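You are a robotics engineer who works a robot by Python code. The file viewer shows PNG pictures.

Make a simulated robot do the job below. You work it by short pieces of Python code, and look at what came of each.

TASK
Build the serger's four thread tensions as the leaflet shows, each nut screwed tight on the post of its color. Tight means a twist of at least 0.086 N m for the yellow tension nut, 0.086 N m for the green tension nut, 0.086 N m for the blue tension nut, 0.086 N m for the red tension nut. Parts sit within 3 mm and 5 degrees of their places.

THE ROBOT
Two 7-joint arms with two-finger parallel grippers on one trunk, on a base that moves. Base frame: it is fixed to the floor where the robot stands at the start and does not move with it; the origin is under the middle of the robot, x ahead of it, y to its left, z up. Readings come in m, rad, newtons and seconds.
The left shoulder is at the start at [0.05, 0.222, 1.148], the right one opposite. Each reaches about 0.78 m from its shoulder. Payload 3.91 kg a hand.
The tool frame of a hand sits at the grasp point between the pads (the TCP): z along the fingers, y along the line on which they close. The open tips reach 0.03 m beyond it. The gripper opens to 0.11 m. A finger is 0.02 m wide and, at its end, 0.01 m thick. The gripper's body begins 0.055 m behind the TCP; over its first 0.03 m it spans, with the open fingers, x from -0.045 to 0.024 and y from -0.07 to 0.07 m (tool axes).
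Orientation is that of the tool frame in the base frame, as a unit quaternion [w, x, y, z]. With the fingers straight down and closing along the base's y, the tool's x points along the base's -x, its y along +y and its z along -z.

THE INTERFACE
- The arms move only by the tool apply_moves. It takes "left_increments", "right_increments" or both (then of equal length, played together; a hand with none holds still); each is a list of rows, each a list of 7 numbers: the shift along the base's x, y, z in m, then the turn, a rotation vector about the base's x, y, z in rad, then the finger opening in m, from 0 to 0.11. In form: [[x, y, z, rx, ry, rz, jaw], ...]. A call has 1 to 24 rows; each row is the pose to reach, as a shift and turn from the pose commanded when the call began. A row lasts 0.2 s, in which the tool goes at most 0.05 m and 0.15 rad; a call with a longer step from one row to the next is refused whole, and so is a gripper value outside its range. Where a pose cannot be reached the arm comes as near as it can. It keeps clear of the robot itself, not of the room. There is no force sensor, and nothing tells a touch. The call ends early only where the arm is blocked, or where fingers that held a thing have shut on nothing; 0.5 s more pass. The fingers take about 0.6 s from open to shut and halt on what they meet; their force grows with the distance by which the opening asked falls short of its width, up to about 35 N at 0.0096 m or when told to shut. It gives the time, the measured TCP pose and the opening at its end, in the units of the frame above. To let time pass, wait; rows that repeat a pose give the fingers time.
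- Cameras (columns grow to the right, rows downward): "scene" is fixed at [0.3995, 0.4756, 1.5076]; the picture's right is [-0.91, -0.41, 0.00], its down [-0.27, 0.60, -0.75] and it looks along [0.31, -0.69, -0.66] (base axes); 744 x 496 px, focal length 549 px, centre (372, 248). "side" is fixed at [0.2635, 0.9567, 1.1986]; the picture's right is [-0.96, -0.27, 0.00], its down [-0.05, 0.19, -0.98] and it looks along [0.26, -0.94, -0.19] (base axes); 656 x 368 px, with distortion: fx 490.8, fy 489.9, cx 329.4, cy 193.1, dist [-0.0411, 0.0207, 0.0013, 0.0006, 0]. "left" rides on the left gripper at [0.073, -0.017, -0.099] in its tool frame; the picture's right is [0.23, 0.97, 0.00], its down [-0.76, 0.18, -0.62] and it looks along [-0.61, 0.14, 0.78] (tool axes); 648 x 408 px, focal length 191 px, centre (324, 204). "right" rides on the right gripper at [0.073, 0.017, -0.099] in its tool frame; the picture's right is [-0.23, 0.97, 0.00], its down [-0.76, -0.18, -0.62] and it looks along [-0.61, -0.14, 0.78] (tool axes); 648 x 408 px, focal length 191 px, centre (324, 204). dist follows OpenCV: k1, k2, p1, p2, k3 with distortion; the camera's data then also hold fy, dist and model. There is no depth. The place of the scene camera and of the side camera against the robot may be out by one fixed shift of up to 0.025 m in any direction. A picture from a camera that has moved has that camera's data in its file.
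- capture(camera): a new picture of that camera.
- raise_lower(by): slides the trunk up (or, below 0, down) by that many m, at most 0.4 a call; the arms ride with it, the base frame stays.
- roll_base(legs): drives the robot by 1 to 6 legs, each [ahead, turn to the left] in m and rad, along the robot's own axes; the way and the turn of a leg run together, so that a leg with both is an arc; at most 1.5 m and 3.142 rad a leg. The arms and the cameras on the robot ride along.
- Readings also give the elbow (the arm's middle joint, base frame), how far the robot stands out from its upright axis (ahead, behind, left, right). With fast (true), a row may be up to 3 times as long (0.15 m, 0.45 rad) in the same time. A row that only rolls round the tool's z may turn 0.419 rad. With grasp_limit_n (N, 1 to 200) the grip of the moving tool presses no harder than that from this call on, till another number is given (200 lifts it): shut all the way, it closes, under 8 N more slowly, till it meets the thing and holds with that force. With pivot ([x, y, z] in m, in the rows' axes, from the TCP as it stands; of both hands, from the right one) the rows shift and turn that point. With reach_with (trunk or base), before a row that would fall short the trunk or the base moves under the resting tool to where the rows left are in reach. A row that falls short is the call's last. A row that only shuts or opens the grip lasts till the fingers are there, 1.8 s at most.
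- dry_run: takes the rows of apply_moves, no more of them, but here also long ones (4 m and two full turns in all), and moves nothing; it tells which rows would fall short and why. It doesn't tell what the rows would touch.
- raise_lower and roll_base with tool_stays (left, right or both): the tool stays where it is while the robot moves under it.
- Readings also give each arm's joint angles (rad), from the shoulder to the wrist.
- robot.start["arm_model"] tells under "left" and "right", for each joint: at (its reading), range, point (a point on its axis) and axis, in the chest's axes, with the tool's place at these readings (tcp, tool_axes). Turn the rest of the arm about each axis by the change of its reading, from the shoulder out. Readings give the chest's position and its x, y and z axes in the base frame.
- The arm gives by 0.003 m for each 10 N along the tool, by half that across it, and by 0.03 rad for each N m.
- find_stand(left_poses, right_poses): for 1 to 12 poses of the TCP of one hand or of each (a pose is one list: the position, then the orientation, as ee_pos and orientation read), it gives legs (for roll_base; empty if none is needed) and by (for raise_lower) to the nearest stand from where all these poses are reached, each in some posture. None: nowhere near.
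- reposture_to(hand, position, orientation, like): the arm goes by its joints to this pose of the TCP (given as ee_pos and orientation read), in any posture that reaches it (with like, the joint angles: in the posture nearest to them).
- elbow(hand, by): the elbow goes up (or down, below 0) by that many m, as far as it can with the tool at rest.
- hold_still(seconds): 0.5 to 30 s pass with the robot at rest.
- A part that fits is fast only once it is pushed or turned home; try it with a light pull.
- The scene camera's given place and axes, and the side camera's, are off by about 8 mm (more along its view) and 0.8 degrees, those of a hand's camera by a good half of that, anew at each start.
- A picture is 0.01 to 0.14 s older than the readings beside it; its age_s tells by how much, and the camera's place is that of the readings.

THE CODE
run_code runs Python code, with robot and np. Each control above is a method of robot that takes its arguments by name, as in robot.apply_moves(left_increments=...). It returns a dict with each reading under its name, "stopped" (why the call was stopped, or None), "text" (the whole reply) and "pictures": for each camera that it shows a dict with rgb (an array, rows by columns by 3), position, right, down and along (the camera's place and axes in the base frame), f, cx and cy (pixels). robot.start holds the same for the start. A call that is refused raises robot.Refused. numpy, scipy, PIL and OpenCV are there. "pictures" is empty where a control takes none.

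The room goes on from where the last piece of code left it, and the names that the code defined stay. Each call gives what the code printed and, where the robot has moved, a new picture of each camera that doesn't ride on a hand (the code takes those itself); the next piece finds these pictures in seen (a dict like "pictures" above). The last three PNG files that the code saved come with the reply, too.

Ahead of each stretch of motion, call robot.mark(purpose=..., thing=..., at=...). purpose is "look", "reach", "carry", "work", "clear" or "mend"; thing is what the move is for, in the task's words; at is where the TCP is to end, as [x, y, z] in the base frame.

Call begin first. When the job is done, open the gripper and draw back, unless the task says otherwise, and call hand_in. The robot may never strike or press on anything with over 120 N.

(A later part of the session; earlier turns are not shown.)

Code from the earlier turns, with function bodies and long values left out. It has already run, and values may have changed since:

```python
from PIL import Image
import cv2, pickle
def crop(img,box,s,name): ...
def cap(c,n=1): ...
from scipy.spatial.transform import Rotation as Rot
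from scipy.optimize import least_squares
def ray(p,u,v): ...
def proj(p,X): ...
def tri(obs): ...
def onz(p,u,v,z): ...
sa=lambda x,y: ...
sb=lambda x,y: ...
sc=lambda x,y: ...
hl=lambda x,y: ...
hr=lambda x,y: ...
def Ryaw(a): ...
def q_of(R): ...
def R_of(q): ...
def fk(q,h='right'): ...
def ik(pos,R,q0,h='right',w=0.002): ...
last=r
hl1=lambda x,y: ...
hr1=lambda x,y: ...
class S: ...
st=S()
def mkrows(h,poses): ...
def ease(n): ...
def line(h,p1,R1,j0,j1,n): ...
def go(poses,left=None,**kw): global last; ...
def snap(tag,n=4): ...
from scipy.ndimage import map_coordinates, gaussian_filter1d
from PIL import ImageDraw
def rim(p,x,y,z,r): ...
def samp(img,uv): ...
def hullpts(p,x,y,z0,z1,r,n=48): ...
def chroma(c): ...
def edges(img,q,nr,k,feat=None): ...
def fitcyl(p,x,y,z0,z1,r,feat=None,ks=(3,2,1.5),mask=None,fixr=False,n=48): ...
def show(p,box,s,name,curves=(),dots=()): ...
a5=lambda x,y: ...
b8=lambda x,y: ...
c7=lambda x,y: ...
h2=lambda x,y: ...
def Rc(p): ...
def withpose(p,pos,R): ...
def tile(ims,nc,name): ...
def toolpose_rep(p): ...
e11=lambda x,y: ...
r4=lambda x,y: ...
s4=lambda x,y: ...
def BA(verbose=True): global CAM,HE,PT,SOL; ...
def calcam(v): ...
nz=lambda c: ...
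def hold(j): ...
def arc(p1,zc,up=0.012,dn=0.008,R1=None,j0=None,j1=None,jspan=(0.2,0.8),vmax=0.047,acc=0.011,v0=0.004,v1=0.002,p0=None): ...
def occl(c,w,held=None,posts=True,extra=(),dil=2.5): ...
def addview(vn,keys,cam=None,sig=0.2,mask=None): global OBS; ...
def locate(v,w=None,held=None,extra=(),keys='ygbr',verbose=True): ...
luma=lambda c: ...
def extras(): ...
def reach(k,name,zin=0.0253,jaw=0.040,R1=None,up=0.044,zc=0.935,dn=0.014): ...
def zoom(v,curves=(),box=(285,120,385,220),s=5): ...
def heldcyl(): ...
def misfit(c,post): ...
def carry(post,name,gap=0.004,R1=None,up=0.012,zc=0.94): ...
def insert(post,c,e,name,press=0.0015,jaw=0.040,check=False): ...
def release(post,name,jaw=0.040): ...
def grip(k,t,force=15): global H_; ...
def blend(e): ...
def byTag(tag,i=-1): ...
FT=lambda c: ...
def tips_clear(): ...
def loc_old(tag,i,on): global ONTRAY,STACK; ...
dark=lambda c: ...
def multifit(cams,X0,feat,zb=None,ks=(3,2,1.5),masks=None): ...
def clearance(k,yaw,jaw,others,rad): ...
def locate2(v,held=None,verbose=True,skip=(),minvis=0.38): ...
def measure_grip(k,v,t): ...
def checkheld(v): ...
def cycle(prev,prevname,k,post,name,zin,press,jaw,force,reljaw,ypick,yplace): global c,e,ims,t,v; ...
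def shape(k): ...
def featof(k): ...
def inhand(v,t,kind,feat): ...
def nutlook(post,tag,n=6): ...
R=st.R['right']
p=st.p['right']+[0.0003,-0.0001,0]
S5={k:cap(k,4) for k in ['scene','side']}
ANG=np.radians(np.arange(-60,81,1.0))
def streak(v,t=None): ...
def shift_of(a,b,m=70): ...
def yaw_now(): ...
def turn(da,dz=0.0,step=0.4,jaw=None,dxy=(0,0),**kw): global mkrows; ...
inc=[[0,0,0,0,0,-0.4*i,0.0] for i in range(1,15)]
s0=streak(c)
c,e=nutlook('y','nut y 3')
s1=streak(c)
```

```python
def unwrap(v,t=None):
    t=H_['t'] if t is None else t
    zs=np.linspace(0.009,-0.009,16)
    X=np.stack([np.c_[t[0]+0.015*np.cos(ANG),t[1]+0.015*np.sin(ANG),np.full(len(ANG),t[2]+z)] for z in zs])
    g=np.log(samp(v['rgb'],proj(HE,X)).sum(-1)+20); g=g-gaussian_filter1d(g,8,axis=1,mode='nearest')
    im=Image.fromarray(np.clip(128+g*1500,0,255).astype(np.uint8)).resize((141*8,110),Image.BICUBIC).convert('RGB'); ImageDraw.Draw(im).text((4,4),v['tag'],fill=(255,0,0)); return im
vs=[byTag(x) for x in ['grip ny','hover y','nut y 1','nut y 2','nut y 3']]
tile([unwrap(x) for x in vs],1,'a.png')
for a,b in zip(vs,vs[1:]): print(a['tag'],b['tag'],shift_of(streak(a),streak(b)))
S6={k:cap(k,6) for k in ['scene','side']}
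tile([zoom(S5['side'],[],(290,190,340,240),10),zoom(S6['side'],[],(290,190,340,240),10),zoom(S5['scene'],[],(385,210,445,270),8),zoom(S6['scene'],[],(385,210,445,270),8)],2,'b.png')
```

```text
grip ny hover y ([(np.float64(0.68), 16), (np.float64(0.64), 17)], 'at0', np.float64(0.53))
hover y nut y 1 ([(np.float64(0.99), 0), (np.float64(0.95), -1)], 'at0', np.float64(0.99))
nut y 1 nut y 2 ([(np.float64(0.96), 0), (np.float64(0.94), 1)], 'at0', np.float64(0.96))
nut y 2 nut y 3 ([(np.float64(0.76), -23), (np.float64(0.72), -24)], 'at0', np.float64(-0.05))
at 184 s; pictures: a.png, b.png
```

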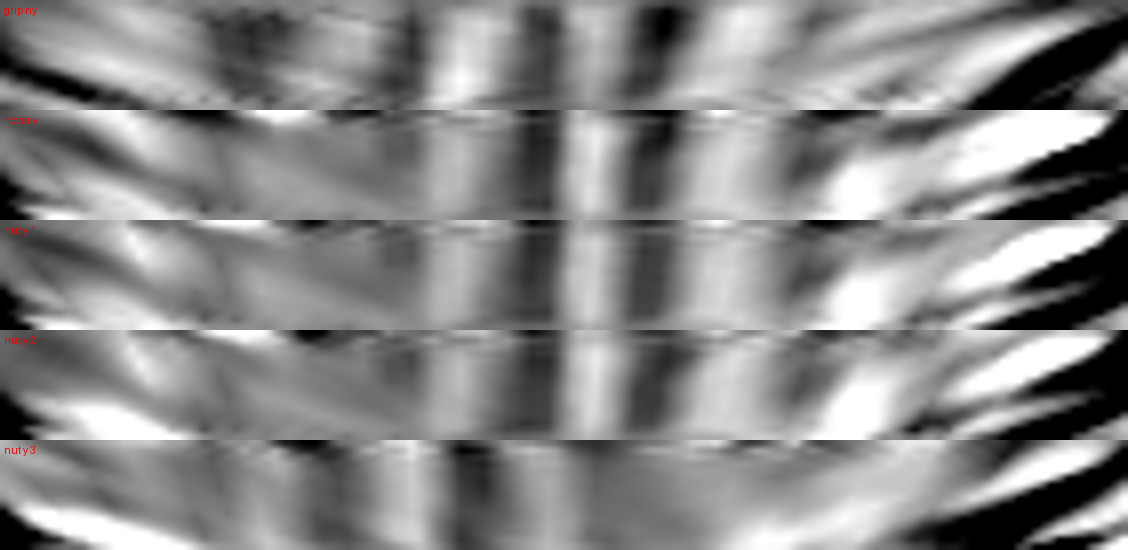

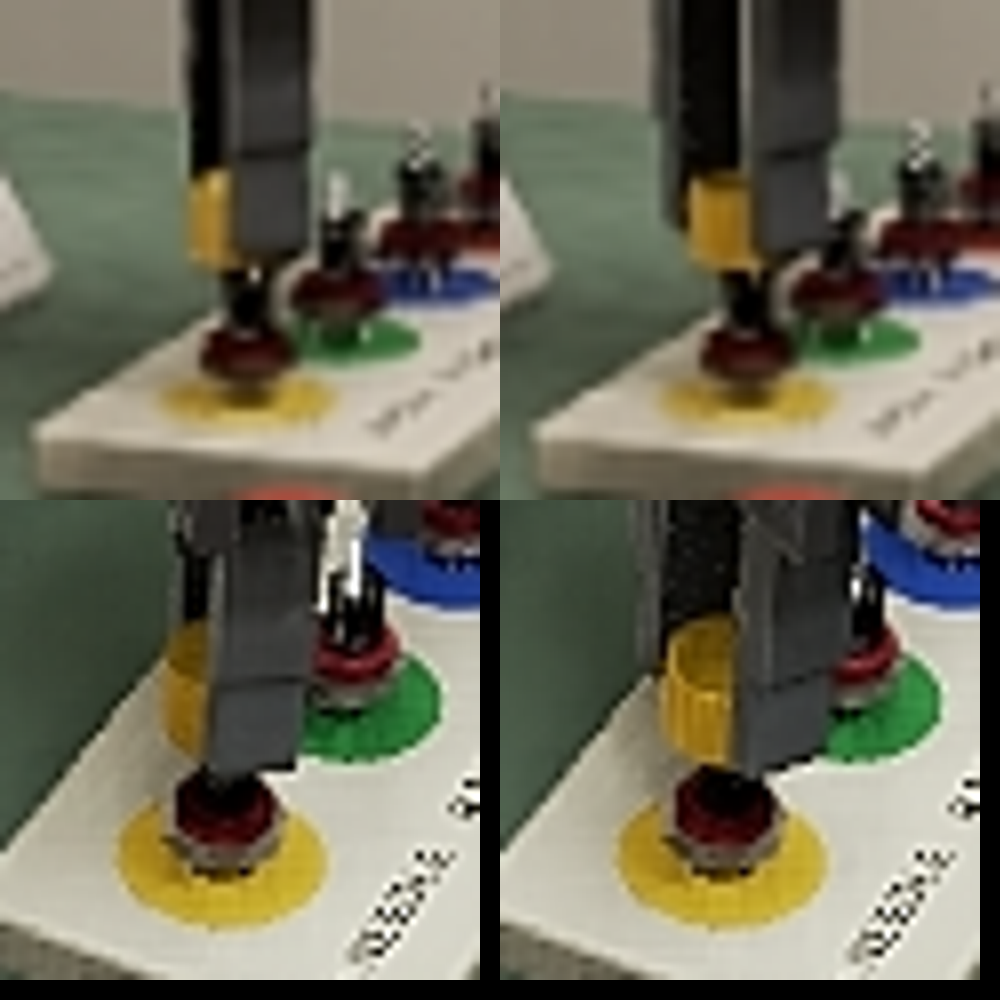

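```python
turn(-2.9,step=0.415)
c,e=nutlook('y','nut y 4'); print(shift_of(s0,streak(c)))
show(c,(0,0,648,330),2.4,'b.png',c['Q'])
tile([unwrap(byTag(x)) for x in ['nut y 2','nut y 3','nut y 4']],1,'a.png')
```

```text
t 185.7 cmd [ 0.6285 -0.2306  0.9134] err mm [ 0.1 -1.5  0.2] rot [-0.005 -0.003 -0.004] w 0.0291 q [1.375, 1.459, -1.532, 2.014, -1.663, 1.442, 2.876] chest z 1.1526 
  loc [ 0.6298 -0.2323  0.9121] vs cmd [ 1.29 -1.69 -1.24] vs rd [ 0.4  0.7 -0.1  0.1 -0.1  0.1] sd [0.14 0.09 0.39] {'y': [-0.1, -0.0], 'g': [0.0, 0.0], 'nr': [0.1, -0.3]}
  misfit mm [-0.16  0.2   7.64] in hand [-0.16  0.01 25.68] rot vs cmd mrad [-5.8 -2.6 -1.1]
([(np.float64(0.68), -39), (np.float64(0.67), -40)], 'at0', np.float64(0.56))
at 186 s; pictures: scene, side, b.png, a.png
```

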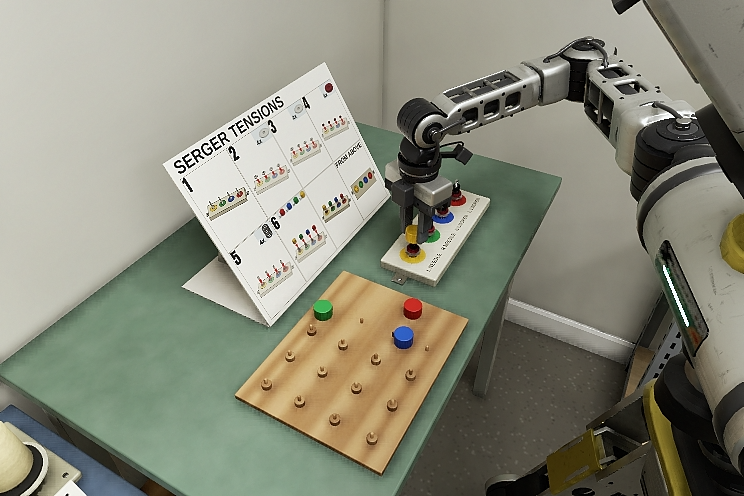

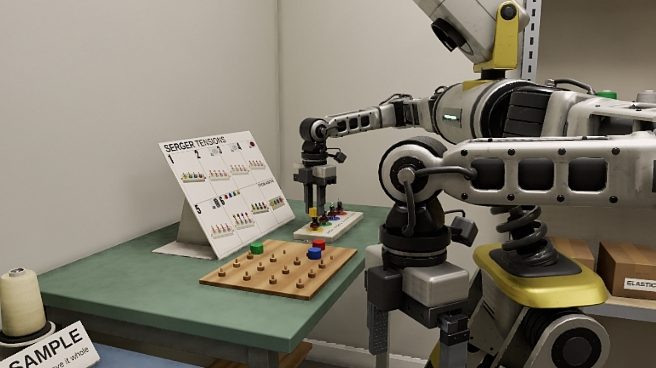

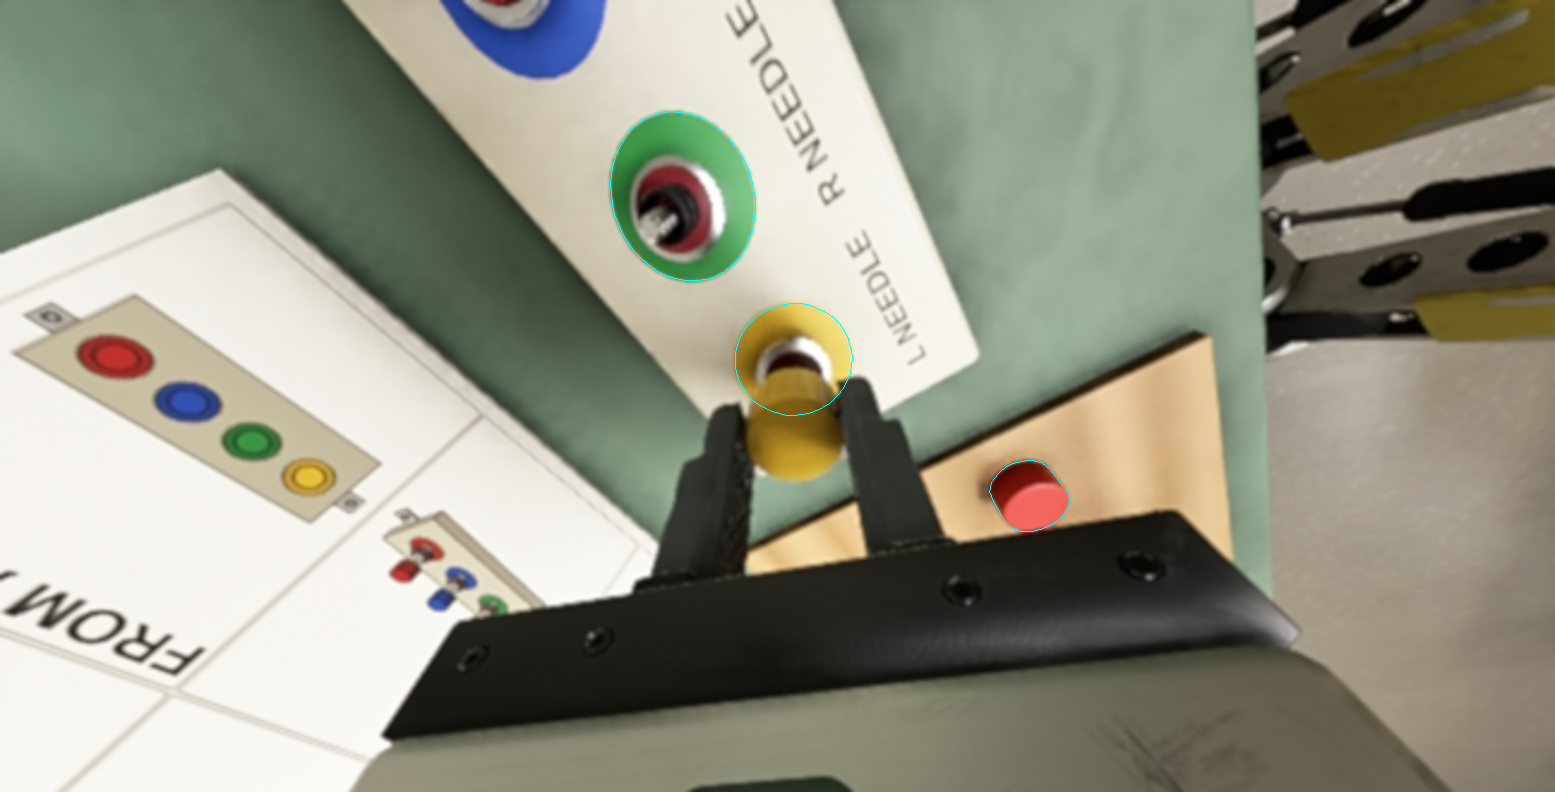

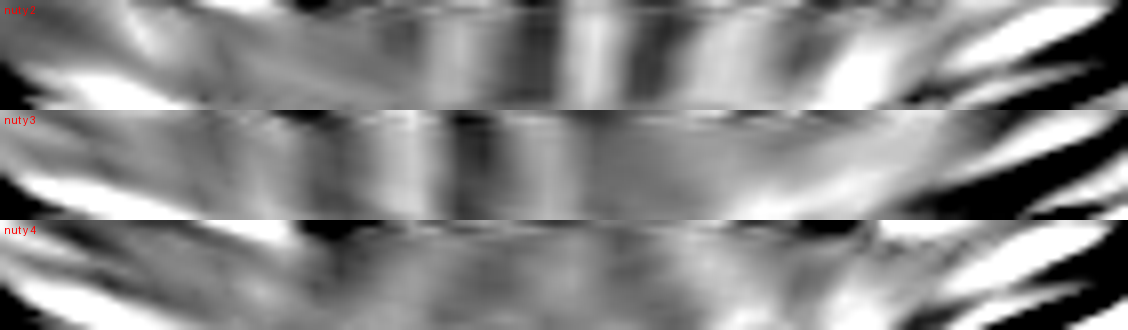

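```python
def rewind(da,jaw=0.038,step=0.415):
    global mkrows
    n=int(np.ceil(abs(da)/step-1e-9))+1; w=np.ones(n); w[0]=w[-1]=0.5; s=np.r_[0,np.cumsum(w)/w.sum()]; p=st.p['right'].copy()
    rows=[(p,Ryaw(st.yaw+da*a),jaw) for a in s]; inc=[[0,0,0,0,0,da*a,jaw] for a in s]
    old=mkrows; mkrows=lambda h,poses:inc
    try: r=go(rows)
    finally: mkrows=old
    st.yaw+=da; return r
def nutheight(c,post,z0,mask=None,ks=(2.5,1.5,1.2)):
    """height of the nut's middle, its axis taken as the post's"""
    z=z0; x,y=PT[post][:2]
    for k in ks:
        q,nr=hullpts(c,x,y,z-0.0095,z+0.0095,0.0148,72); e,w=edges(c['rgb'],q,nr,k,None)
        if mask is not None: w=w*mask(q,nr)
        w=np.clip(w/np.median(w[w>0]),0,1)
        f=lambda X:np.r_[w*((e*nr).sum(1)-(nr@np.vstack([rim(c,x,y,X[0]-0.0095,X[1]),rim(c,x,y,X[0]+0.0095,X[1])]).T).max(1)),(X[1]-0.0148)*3000]
        s=least_squares(f,[z,0.0148],x_scale=1e-3,loss='soft_l1',f_scale=0.25); z=s.x[0]
    return z,hullpts(c,x,y,z-0.0095,z+0.0095,0.0148,72)[0],np.sqrt(np.mean(s.fun**2))
NH={}
def freelook(post,tag):
    v=snap(tag,6); c=locate2(v,held=(0.014,0.038,0.016)); z,q,rms=nutheight(c,post,NH.get(post,0.8868)); NH[post]=z
    t=c['Rt'].inv().apply(np.r_[PT[post][:2],z]-c['tt']); c['t']=t; v['t']=t; v['c']=c
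    print('  nut bottom z',round(z-0.01,5),'rms',round(rms,2),'in tool',np.round(t*1000,2),'rot vs cmd',np.round((c['Rt']*st.R['right'].inv()).as_rotvec()*1000,1))
    return c,t,zoom(c,[q],(300,140,360,210),7)
rewind(5.7)
c,t,im=freelook('y','y free 1')
tile([im],1,'a.png'); tile([unwrap(byTag('nut y 2')),unwrap(c,t)],1,'b.png')
```

```text
t 189.6 cmd [ 0.6285 -0.2306  0.9134] err mm [ 0.2 -1.  -1.1] rot [0.    0.    0.005] w 0.038 q [1.251, 1.457, -1.408, 2.014, -1.67, 1.447, -2.834] chest z 1.1539 
  loc [ 0.6287 -0.2318  0.9112] vs cmd [ 0.12 -1.12 -2.2 ] vs rd [ 1.4 -0.   1.3 -0.2 -0.2 -1.5] sd [0.12 0.11 0.15] {'y': [-0.1, 0.2], 'g': [0.0, 0.1], 'b': [0.1, -0.0], 'r': [-0.0, -0.1], 'nb': [-0.1, -0.0], 'nr': [0.0, 0.0]}
  nut bottom z 0.87595 rms 0.25 in tool [-0.99 -0.84 25.22] rot vs cmd [-0.7  0.2  5.5]
at 190 s; pictures: scene, side, a.png, b.png
```

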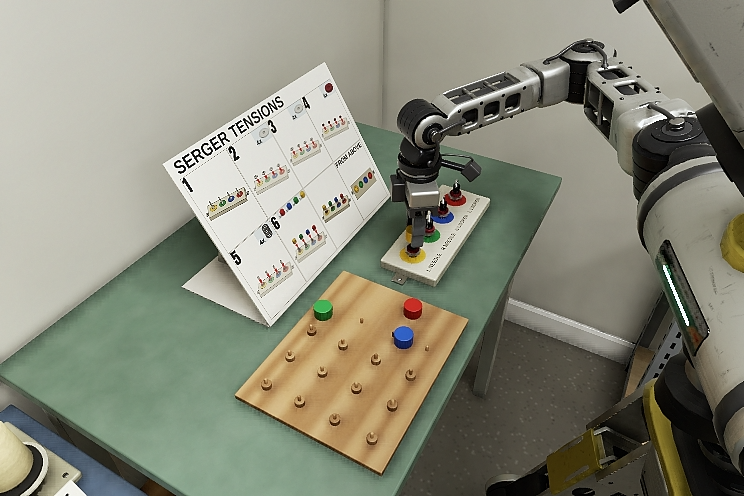

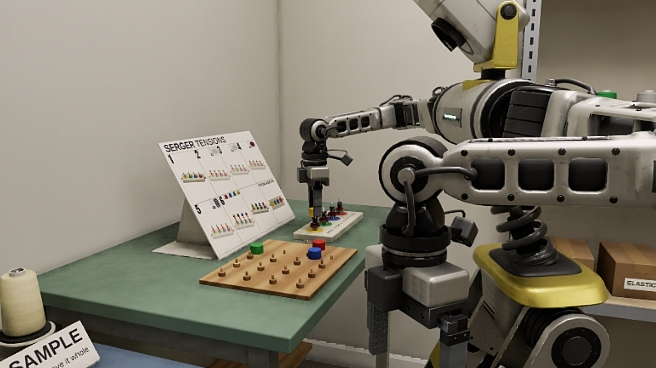

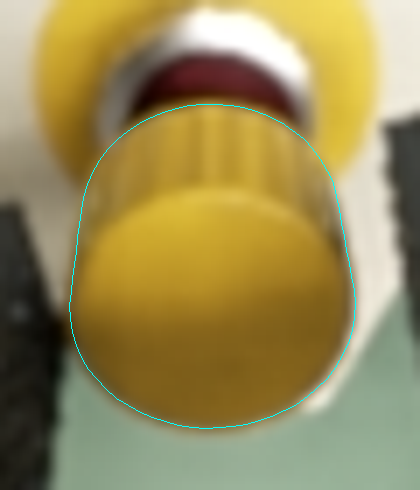

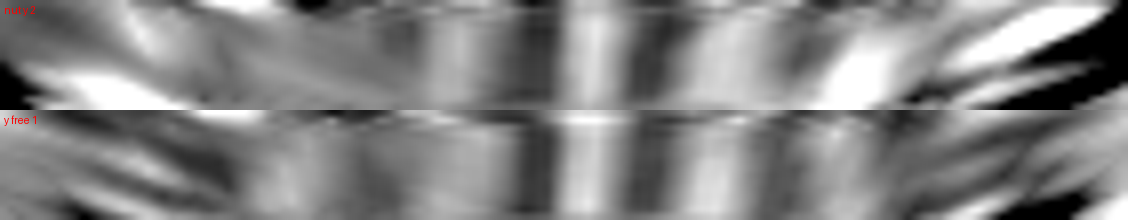

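```python
def stroke(da,dz=0.0,dxy=(0,0),step=0.415,force=15,close=True):
    global mkrows
    n=int(np.ceil(abs(da)/step-1e-9))+1; w=np.ones(n); w[0]=w[-1]=0.5; s=np.cumsum(w)/w.sum()
    if close: s=np.r_[0,s]
    p=st.p['right'].copy(); sh=[np.array([dxy[0]*min(1,4*a),dxy[1]*min(1,4*a),dz*a]) for a in s]
    rows=[(p+d,Ryaw(st.yaw+da*a),0.0) for a,d in zip(s,sh)]; inc=[[*d,0,0,da*a,0.0] for a,d in zip(s,sh)]
    old=mkrows; mkrows=lambda h,poses:inc
    try:
        try: r=go(rows,grasp_limit_n=force)
        except robot.Refused as ex: print('refused:',ex); r=go(rows,grasp_limit_n=force,fast=True)
    finally: mkrows=old
    st.yaw+=da; return r
cc=locate2(byTag('nut y 2'),held=(0.014,0.038,0.016),verbose=False); print('start',nutheight(cc,'y',0.8877)[0]-0.01, last['right_elbow'])
H_['t']=np.array([0,0,t[2]])
stroke(-5.7,dz=-0.0016,dxy=(0.0006,0))
c,e=nutlook('y','nut y 5')
tile([zoom(c,[],(300,140,360,210),7)],1,'a.png')
```

```text
start 0.8770141779367205 [0.4267, -0.432, 1.1403]
t 193.7 cmd [ 0.6291 -0.2306  0.9118] err mm [ 0.1 -1.4 -0.6] rot [-0.004 -0.    -0.009] w 0.029 q [1.093, 1.452, -1.244, 2.009, -1.686, 1.463, 2.876] chest z 1.1552 
  loc [ 0.6298 -0.2325  0.9101] vs cmd [ 0.63 -1.86 -1.72] vs rd [ 0.6  1.6 -0.2  0.3 -0.1 -0.3] sd [0.13 0.09 0.32] {'y': [-0.1, 0.0], 'g': [0.0, 0.0], 'nr': [0.2, -0.1]}
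  misfit mm [0.2  0.71 9.26] in hand [-1.06 -0.03 25.22] rot vs cmd mrad [-5.3  1.  -6.9]
at 194 s; pictures: scene, side, a.png
```

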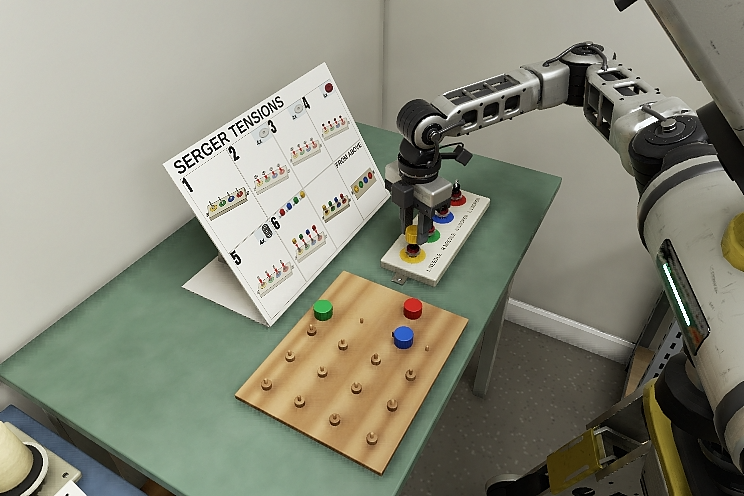

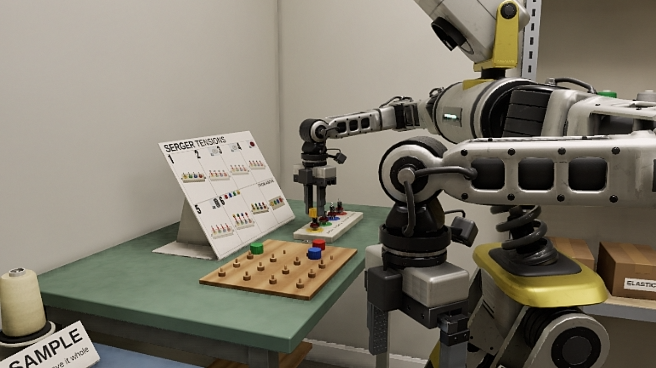

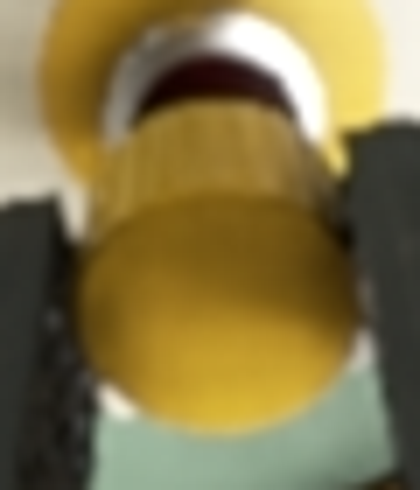

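```python
def centre(t,g=0.5):
    d=st.R['right'].apply([t[0],t[1],0])[:2]*g
    return d if np.linalg.norm(d)>0.0002 else d*0
ims=[];us=[unwrap(byTag('y free 1'),byTag('y free 1')['t'])]
for i in (2,3):
    rewind(5.7); c,t,im=freelook('y','y free %d'%i); ims.append(im); us.append(unwrap(c,t))
    H_['t']=np.array([t[0],0,t[2]])
    stroke(-5.7,dz=-0.0012,dxy=centre(t,0.3)); c,e=nutlook('y','y end %d'%(i+1)); ims.append(zoom(c,[],(300,140,360,210),7))
tile(ims,4,'a.png'); tile(us,1,'b.png'); print(last['right_elbow'])
```

```text
t 197.6 cmd [ 0.6291 -0.2306  0.9118] err mm [-0.9 -1.  -0.3] rot [0.002 0.001 0.005] w 0.0381 q [1.066, 1.45, -1.213, 2.009, -1.682, 1.464, -2.838] chest z 1.1548 
  loc [ 0.6293 -0.2317  0.9104] vs cmd [ 0.13 -1.08 -1.33] vs rd [ 0.7  0.3  0.4 -0.1 -0.1  0. ] sd [0.12 0.11 0.15] {'y': [-0.1, 0.1], 'g': [-0.0, 0.0], 'b': [0.1, 0.0], 'r': [-0.0, -0.0], 'nb': [0.0, -0.2], 'nr': [0.1, -0.1]}
  nut bottom z 0.87514 rms 0.22 in tool [-0.47 -0.65 25.31] rot vs cmd [1.9 2.8 5.3]
t 201.6 cmd [ 0.6294 -0.2307  0.9106] err mm [-0.7 -1.1  0.4] rot [ 0.002  0.001 -0.004] w 0.0297 q [1.045, 1.449, -1.194, 2.005, -1.686, 1.464, 2.866] chest z 1.1554 
  loc [ 0.6302 -0.2324  0.9094] vs cmd [ 0.8  -1.65 -1.14] vs rd [ 0.1 -0.1 -0.  -0.1 -0.   0.6] sd [0.14 0.09 0.4 ] {'y': [0.1, -0.1], 'g': [-0.0, 0.0], 'nr': [0.8, -0.5]}
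  misfit mm [-0.38 -0.02  9.97] in hand [-0.42 -0.03 25.31] rot vs cmd mrad [-0.   1.3 -2.8]
t 205.2 cmd [ 0.6294 -0.2307  0.9106] err mm [-1.  -2.1 -0.1] rot [0.006 0.002 0.001] w 0.0376 q [1.105, 1.457, -1.264, 2.007, -1.681, 1.447, -2.845] chest z 1.1552 
  loc [ 0.6295 -0.233   0.9089] vs cmd [ 0.11 -2.29 -1.65] vs rd [ 0.6 -0.1 -0.7 -0.9 -0.2 -0.8] sd [0.12 0.12 0.16] {'y': [-0.1, 0.0], 'g': [0.0, 0.0], 'b': [0.1, 0.0], 'r': [-0.1, -0.1], 'nb': [-0.3, -0.2], 'nr': [-0.2, -0.1]}
  nut bottom z 0.87428 rms 0.25 in tool [-0.87  0.5  24.65] rot vs cmd [6.8 0.4 6.1]
t 209.5 cmd [ 0.6295 -0.2305  0.9094] err mm [-1.2 -2.7 -0.1] rot [-0.006 -0.002 -0.006] w 0.029 q [0.988, 1.443, -1.136, 2.007, -1.7, 1.473, 2.871] chest z 1.1552 
  loc [ 0.6299 -0.2326  0.9075] vs cmd [ 0.36 -2.16 -1.87] vs rd [ 0.6 -1.4  0.1 -0.2 -0.1  0.2] sd [0.12 0.09 0.31] {'y': [-0.0, -0.0], 'g': [-0.0, 0.0], 'nr': [0.4, -0.2]}
  misfit mm [-0.3   0.03 11.24] in hand [-0.88 -0.05 24.65] rot vs cmd mrad [-4.9 -0.  -2.8]
[0.4283, -0.4333, 1.1303]
at 209 s; pictures: scene, side, a.png, b.png
```

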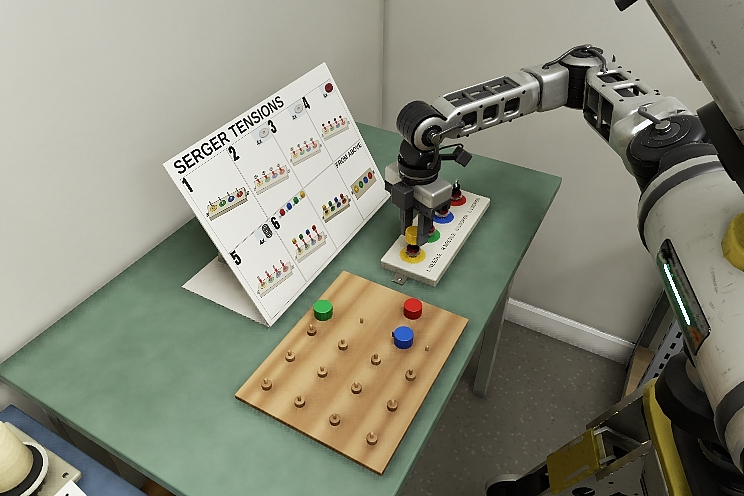

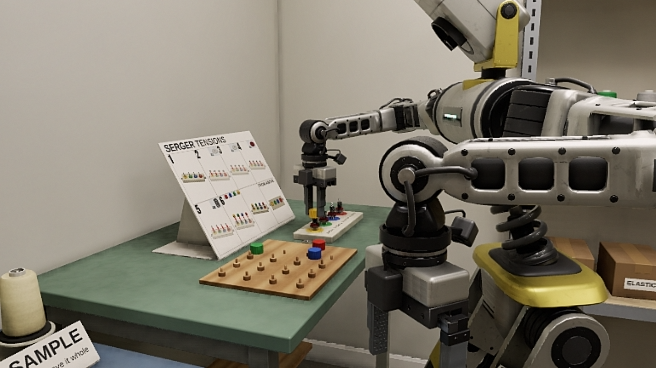

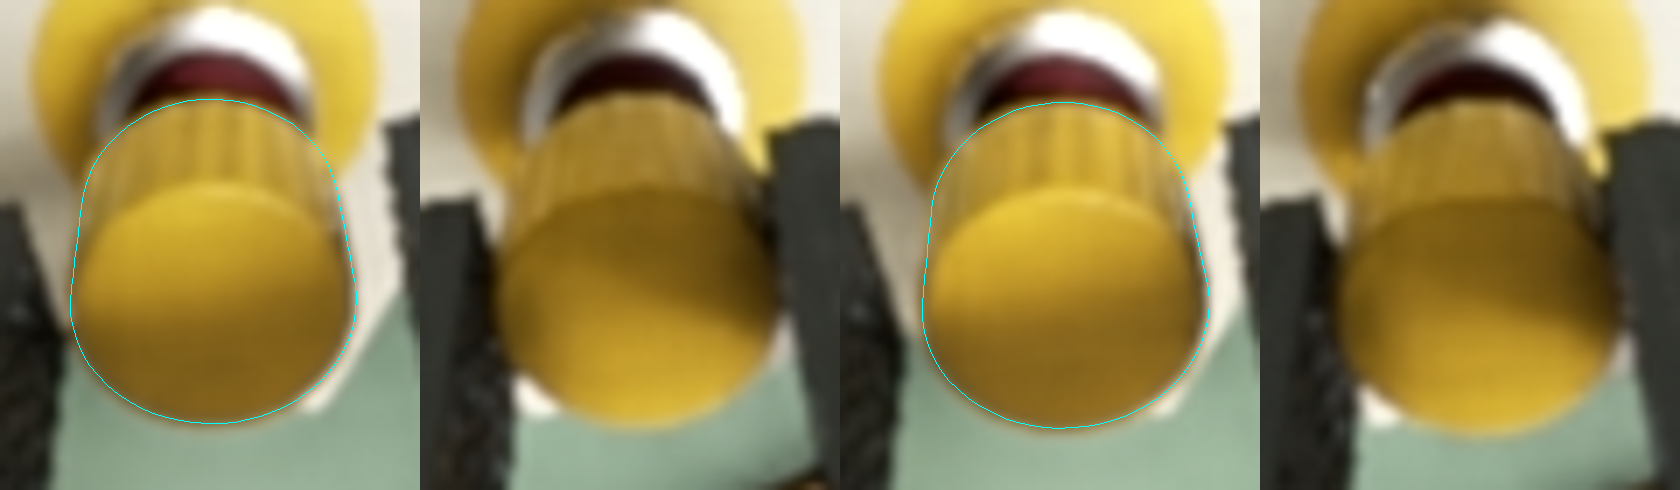

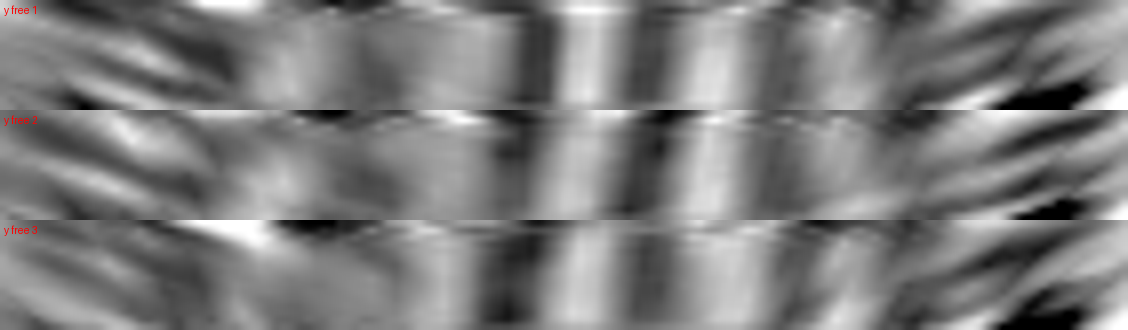

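```python
def endlook(post,tag):
    c,e=nutlook(post,tag); z,q,rms=nutheight(c,post,NH[post]-0.0005,mask=lambda q,nr:(np.abs(nr[:,1])>0.5)*1.0); print('  END nut bottom z',round(z-0.01,5),'rms',round(rms,2)); return c,e,zoom(c,[q],(300,140,360,210),7)
for tag in ['nut y 4','nut y 5','y end 3','y end 4']:
    cc=locate2(byTag(tag),held=(0.014,0.038,0.016),verbose=False); print(tag,nutheight(cc,'y',0.885,mask=lambda q,nr:(np.abs(nr[:,1])>0.5)*1.0)[0]-0.01)
ims=[]
rewind(5.7); c,t,im=freelook('y','y free 4'); ims.append(im)
H_['t']=np.array([t[0],0,t[2]])
stroke(-5.7,dz=-0.0008,dxy=centre(t,0.3)); c,e,im=endlook('y','y end 5'); ims.append(im)
S6={k:cap(k,6) for k in ['scene','side']}
ims+=[zoom(S6['side'],[],(295,190,337,239),10),zoom(S6['scene'],[],(392,215,434,264),10)]
tile(ims,4,'a.png')
```

```text
nut y 4 0.8760791425970338
nut y 5 0.8754558739410049
y end 3 0.874440069279715
y end 4 0.8731908731590815
t 213.3 cmd [ 0.6295 -0.2305  0.9094] err mm [-0.4 -0.4 -0.3] rot [-0.001  0.002  0.001] w 0.0382 q [1.068, 1.447, -1.225, 2.005, -1.689, 1.457, -2.834] chest z 1.1548 
  loc [ 0.6299 -0.2315  0.9073] vs cmd [ 0.43 -1.05 -2.07] vs rd [ 0.8  0.2  0.2 -0.7 -0.1  1.5] sd [0.11 0.1  0.14] {'y': [-0.1, -0.0], 'g': [0.0, 0.0], 'b': [0.1, 0.1], 'r': [-0.1, 0.0], 'nb': [0.1, -0.4], 'nr': [0.1, -0.3]}
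  nut bottom z 0.87353 rms 0.27 in tool [ 0.17 -0.44 23.77] rot vs cmd [0.6 3.4 1.2]
t 217.6 cmd [ 0.6295 -0.2305  0.9086] err mm [ 0.9 -1.4  0.1] rot [0.001 0.003 0.003] w 0.0291 q [1.051, 1.445, -1.206, 2.004, -1.691, 1.461, 2.862] chest z 1.1548 
  loc [ 0.6302 -0.2319  0.9069] vs cmd [ 0.74 -1.4  -1.64] vs rd [ 0.8 -0.1 -0.6 -0.  -0.1 -0.1] sd [0.12 0.09 0.33] {'y': [-0.1, -0.0], 'g': [0.0, 0.0], 'nr': [0.2, -0.6]}
  misfit mm [-0.17  0.1  10.93] in hand [ 0.08 -0.04 23.77] rot vs cmd mrad [-1.6  2.   5.2]
  END nut bottom z 0.87345 rms 0.26
at 218 s; pictures: scene, side, a.png
```

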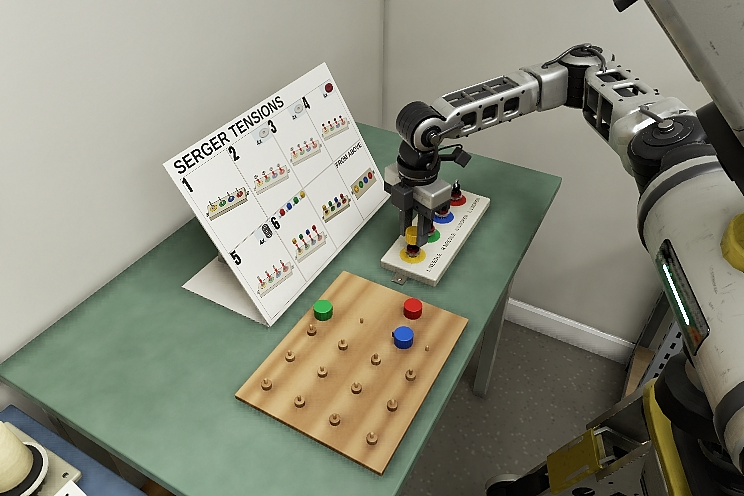

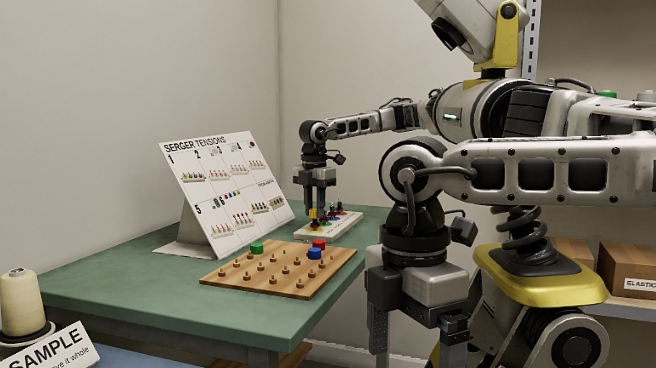

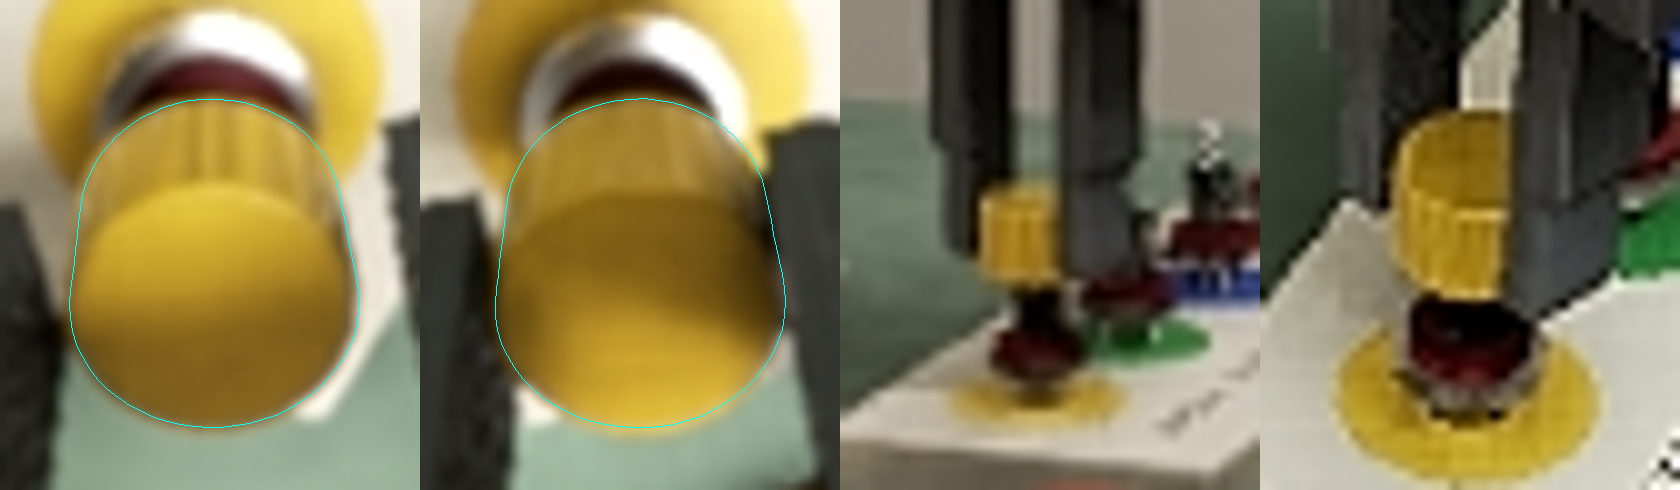

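```python
def relpose(c1,v2):
    """small motion of the hand between two pictures, from tracked features on the table, plate and floor"""
    g1=cv2.cvtColor(c1['rgb'],cv2.COLOR_RGB2GRAY); g2=cv2.cvtColor(v2['rgb'],cv2.COLOR_RGB2GRAY)
    nrm=lambda g:np.clip(128+3*(g.astype(float)-cv2.GaussianBlur(g.astype(float),(0,0),5))*150/(cv2.GaussianBlur(g.astype(float),(0,0),12)+40),0,255).astype(np.uint8)
    g1,g2=nrm(g1),nrm(g2)
    p=cv2.goodFeaturesToTrack(g1,300,0.03,7)[:,0]; m=occl(c1,0.034,(0.01,0.04,0.03),extra=extras(),dil=12)(p,None)>0; p=p[m]
    q,ok,_=cv2.calcOpticalFlowPyrLK(g1,g2,p,None,winSize=(15,15),maxLevel=1); ok=ok[:,0]>0; p=p[ok]+0.5;q=q[ok]+0.5
    n=np.cross([0.0366,0.405,0],[0.145,-0.012,0.255]); X=[];Q=[]
    for a,b in zip(p,q):
        o,d=ray(c1,*a); ts=[]
        if d[2]<0:
            t=(0.833-o[2])/d[2]; ts.append(t if (o+t*d)[0]>0.46 else min(0.5,-o[2]/d[2]))
        tl=(np.array([0.775,0.017,0.828])-o)@n/(d@n)
        if tl>0 and -0.4<(o+tl*d)[1]<0.02: ts.append(tl)
        if ts: X.append(o+min(ts)*d);Q.append(b)
    X=np.array(X);Q=np.array(Q)
    def f(x):
        dR=Rot.from_rotvec(x[3:]); return (proj(withpose(c1,c1['tt']+x[:3]+dR.apply(c1['position']-c1['tt']),dR*Rc(c1)),X)-Q).ravel()
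    s=least_squares(f,np.zeros(6),x_scale=1e-3,loss='soft_l1',f_scale=0.1); print('  hand moved mm',np.round(s.x[:3]*1000,2),'mrad',np.round(s.x[3:]*1000,1),len(X),'pts, med res',round(np.median(abs(s.fun)),2)); return s.x
c_end=c
robot.mark(purpose='clear',thing='yellow tension nut',at=list(np.round(c['tt'],4)))
go(hold(0.040)); c,t,im=freelook('y','y open'); relpose(c_end,c)
S7={k:cap(k,6) for k in ['scene','side']}
tile([im,zoom(S7['side'],[],(295,190,337,239),10),zoom(S7['scene'],[],(392,215,434,264),10)],3,'a.png')
# heights of the springs on the other posts
ims=[]
cams=[byTag('y free 4')['c'],locate2(byTag('hover r'),held=(0.018,0.036,0.008),verbose=False)]
for k,cc in [('r',cams[0]),('b',cams[0]),('g',cams[1])]:
    u,w=proj(cc,[*PT[k][:2],0.865]).astype(int)
    ims.append(zoom(cc,[rim(cc,*PT[k][:2],0.8546,0.011),rim(cc,*PT[k][:2],0.8735,0.0068),rim(cc,*PT['t'+k],0.0025)],(u-50,w-35,u+50,w+35),7))
tile(ims,2,'b.png')
```

```text
t 218.1 cmd [ 0.6295 -0.2305  0.9086] err mm [ 0.8 -1.6  0.1] rot [-0.001  0.002  0.003] w 0.04 q [1.049, 1.445, -1.206, 2.004, -1.693, 1.461, 2.862] chest z 1.1548 
  loc [ 0.63  -0.232  0.907] vs cmd [ 0.49 -1.56 -1.62] vs rd [ 0.7 -0.1 -0.5  0.  -0.1 -0.1] sd [0.14 0.09 0.44] {'y': [-0.2, -0.1], 'g': [0.0, 0.0]}
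  nut bottom z 0.87325 rms 0.21 in tool [-0.08  0.06 23.71] rot vs cmd [-1.9  1.8  4.6]
  hand moved mm [-0.09 -0.13 -0.05] mrad [-0.6 -0.  -2.8] 143 pts, med res 0.05
at 218 s; pictures: scene, side, a.png, b.png
```

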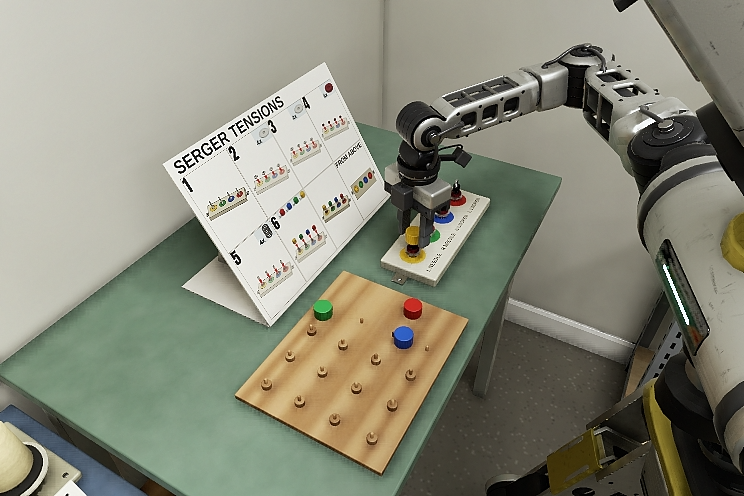

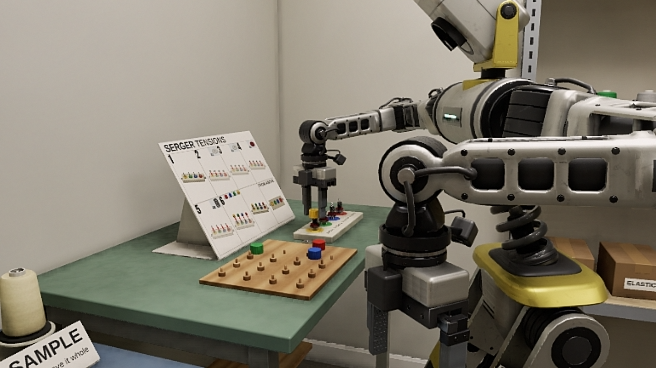

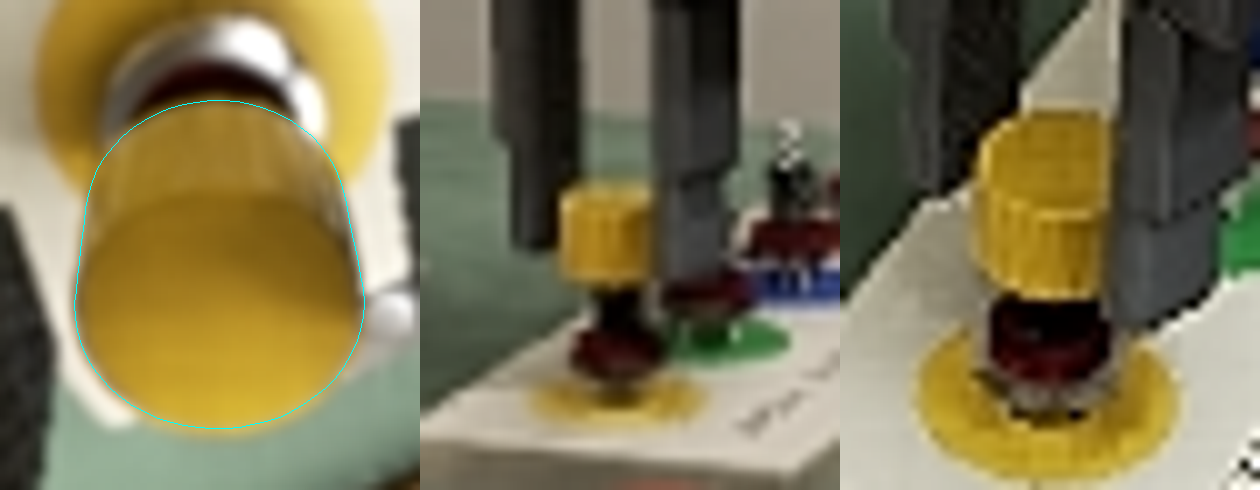

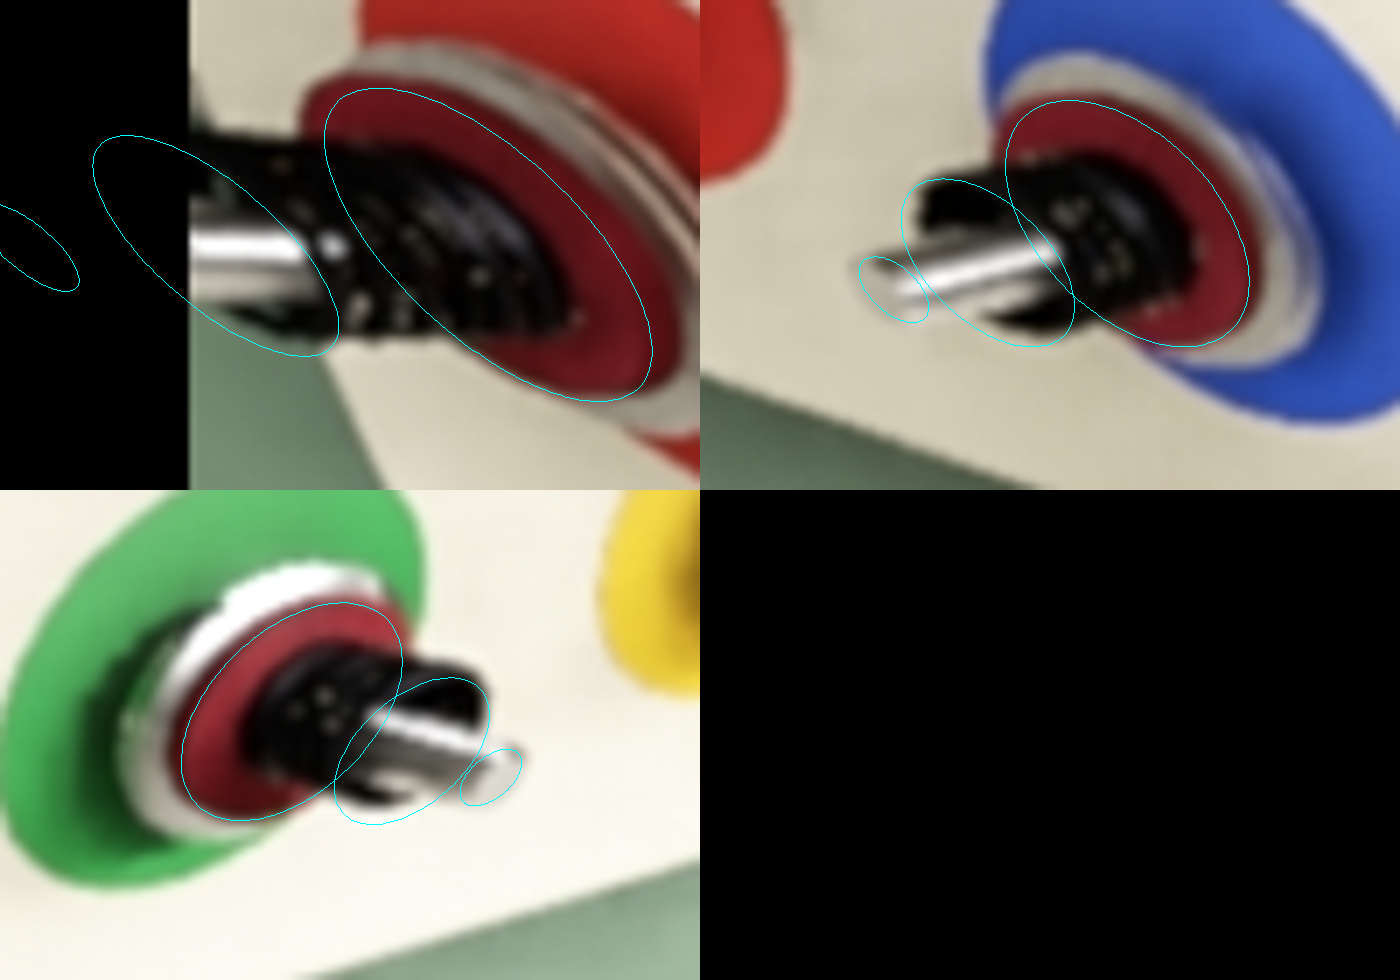

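```python
c_open1=c
robot.mark(purpose='work',thing='yellow tension nut',at=list(np.round(c['tt'],4)))
turn(2.0,step=0.415)
stroke(-2.0,dz=-0.0002,force=28,step=0.3)
c_end,e,im1=endlook('y','y end 6'); relpose(c_open1,c_end)
tile([im1],1,'a.png')
```

```text
t 219.7 cmd [ 0.6295 -0.2305  0.9086] err mm [-0.3  0.1  0.7] rot [-0.004 -0.002  0.   ] w 0.04 q [1.007, 1.442, -1.161, 2.007, -1.7, 1.466, 0.869] chest z 1.1548 
t 222.1 cmd [ 0.6295 -0.2305  0.9084] err mm [-0.3 -1.   0.7] rot [ 0.   -0.    0.01] w 0.0288 q [1.038, 1.445, -1.196, 2.004, -1.693, 1.459, 2.854] chest z 1.155 
  loc [ 0.63  -0.232  0.907] vs cmd [ 0.5  -1.51 -1.41] vs rd [ 0.4 -0.2 -0.7 -0.1 -0.1  0. ] sd [0.14 0.09 0.44] {'y': [-0.2, -0.1], 'g': [0.0, 0.0], 'nr': [-0.1, -0.4]}
  misfit mm [ 0.04  0.18 10.9 ] in hand [-0.12 -0.05 23.77] rot vs cmd mrad [-0.5  1.3 14. ]
  END nut bottom z 0.87328 rms 0.29
  hand moved mm [0.03 0.11 0.02] mrad [ 1.1 -0.2  9.5] 140 pts, med res 0.06
at 222 s; pictures: scene, side, a.png
```

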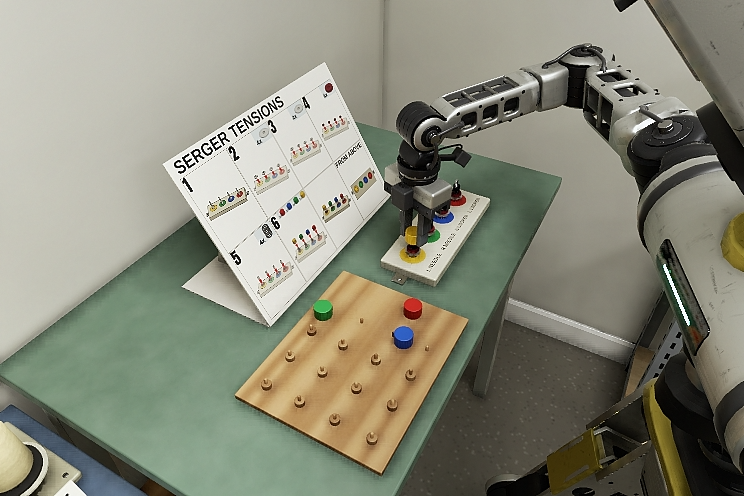

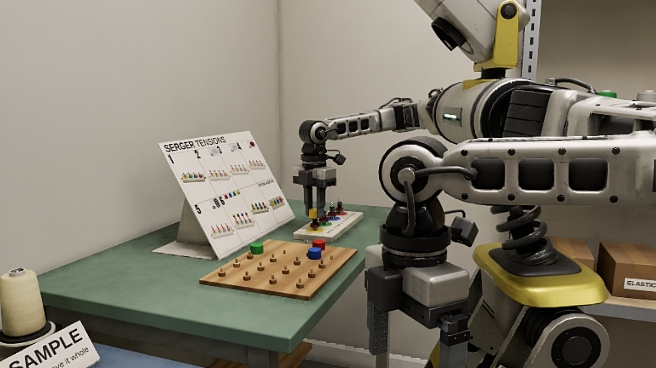

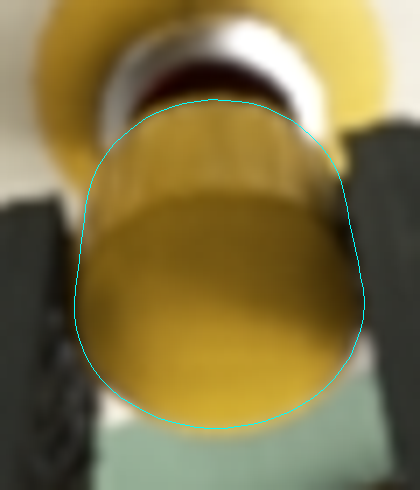

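```python
robot.mark(purpose='clear',thing='yellow tension nut',at=list(np.round(c['tt'],4)))
go(hold(0.040)); c,t,im=freelook('y','y open 2'); relpose(c_end,c)
S8={k:cap(k,6) for k in ['scene','side']}
tile([im,zoom(S7['scene'],[],(392,215,434,264),10),zoom(S8['scene'],[],(392,215,434,264),10)],3,'a.png')
print(st.yaw,last['right_joint angles'])
```

```text
t 222.7 cmd [ 0.6295 -0.2305  0.9084] err mm [-0.2 -1.1  0.8] rot [ 0.001 -0.002  0.   ] w 0.0394 q [1.038, 1.447, -1.196, 2.004, -1.693, 1.457, 2.864] chest z 1.155 
  loc [ 0.6302 -0.232   0.9063] vs cmd [ 0.7  -1.51 -2.12] vs rd [ 0.7  0.9  0.1  0.2 -0.1 -0.2] sd [0.12 0.08 0.32] {'y': [-0.1, 0.0], 'g': [0.0, 0.0]}
  nut bottom z 0.87265 rms 0.28 in tool [ 0.11  0.25 23.61] rot vs cmd [-0.1 -0.2  2.9]
  hand moved mm [ 0.1  -0.06  0.04] mrad [  1.2  -1.2 -11.6] 136 pts, med res 0.06
-5.15 [1.038, 1.447, -1.196, 2.004, -1.693, 1.457, 2.864]
at 223 s; pictures: scene, side, a.png
```

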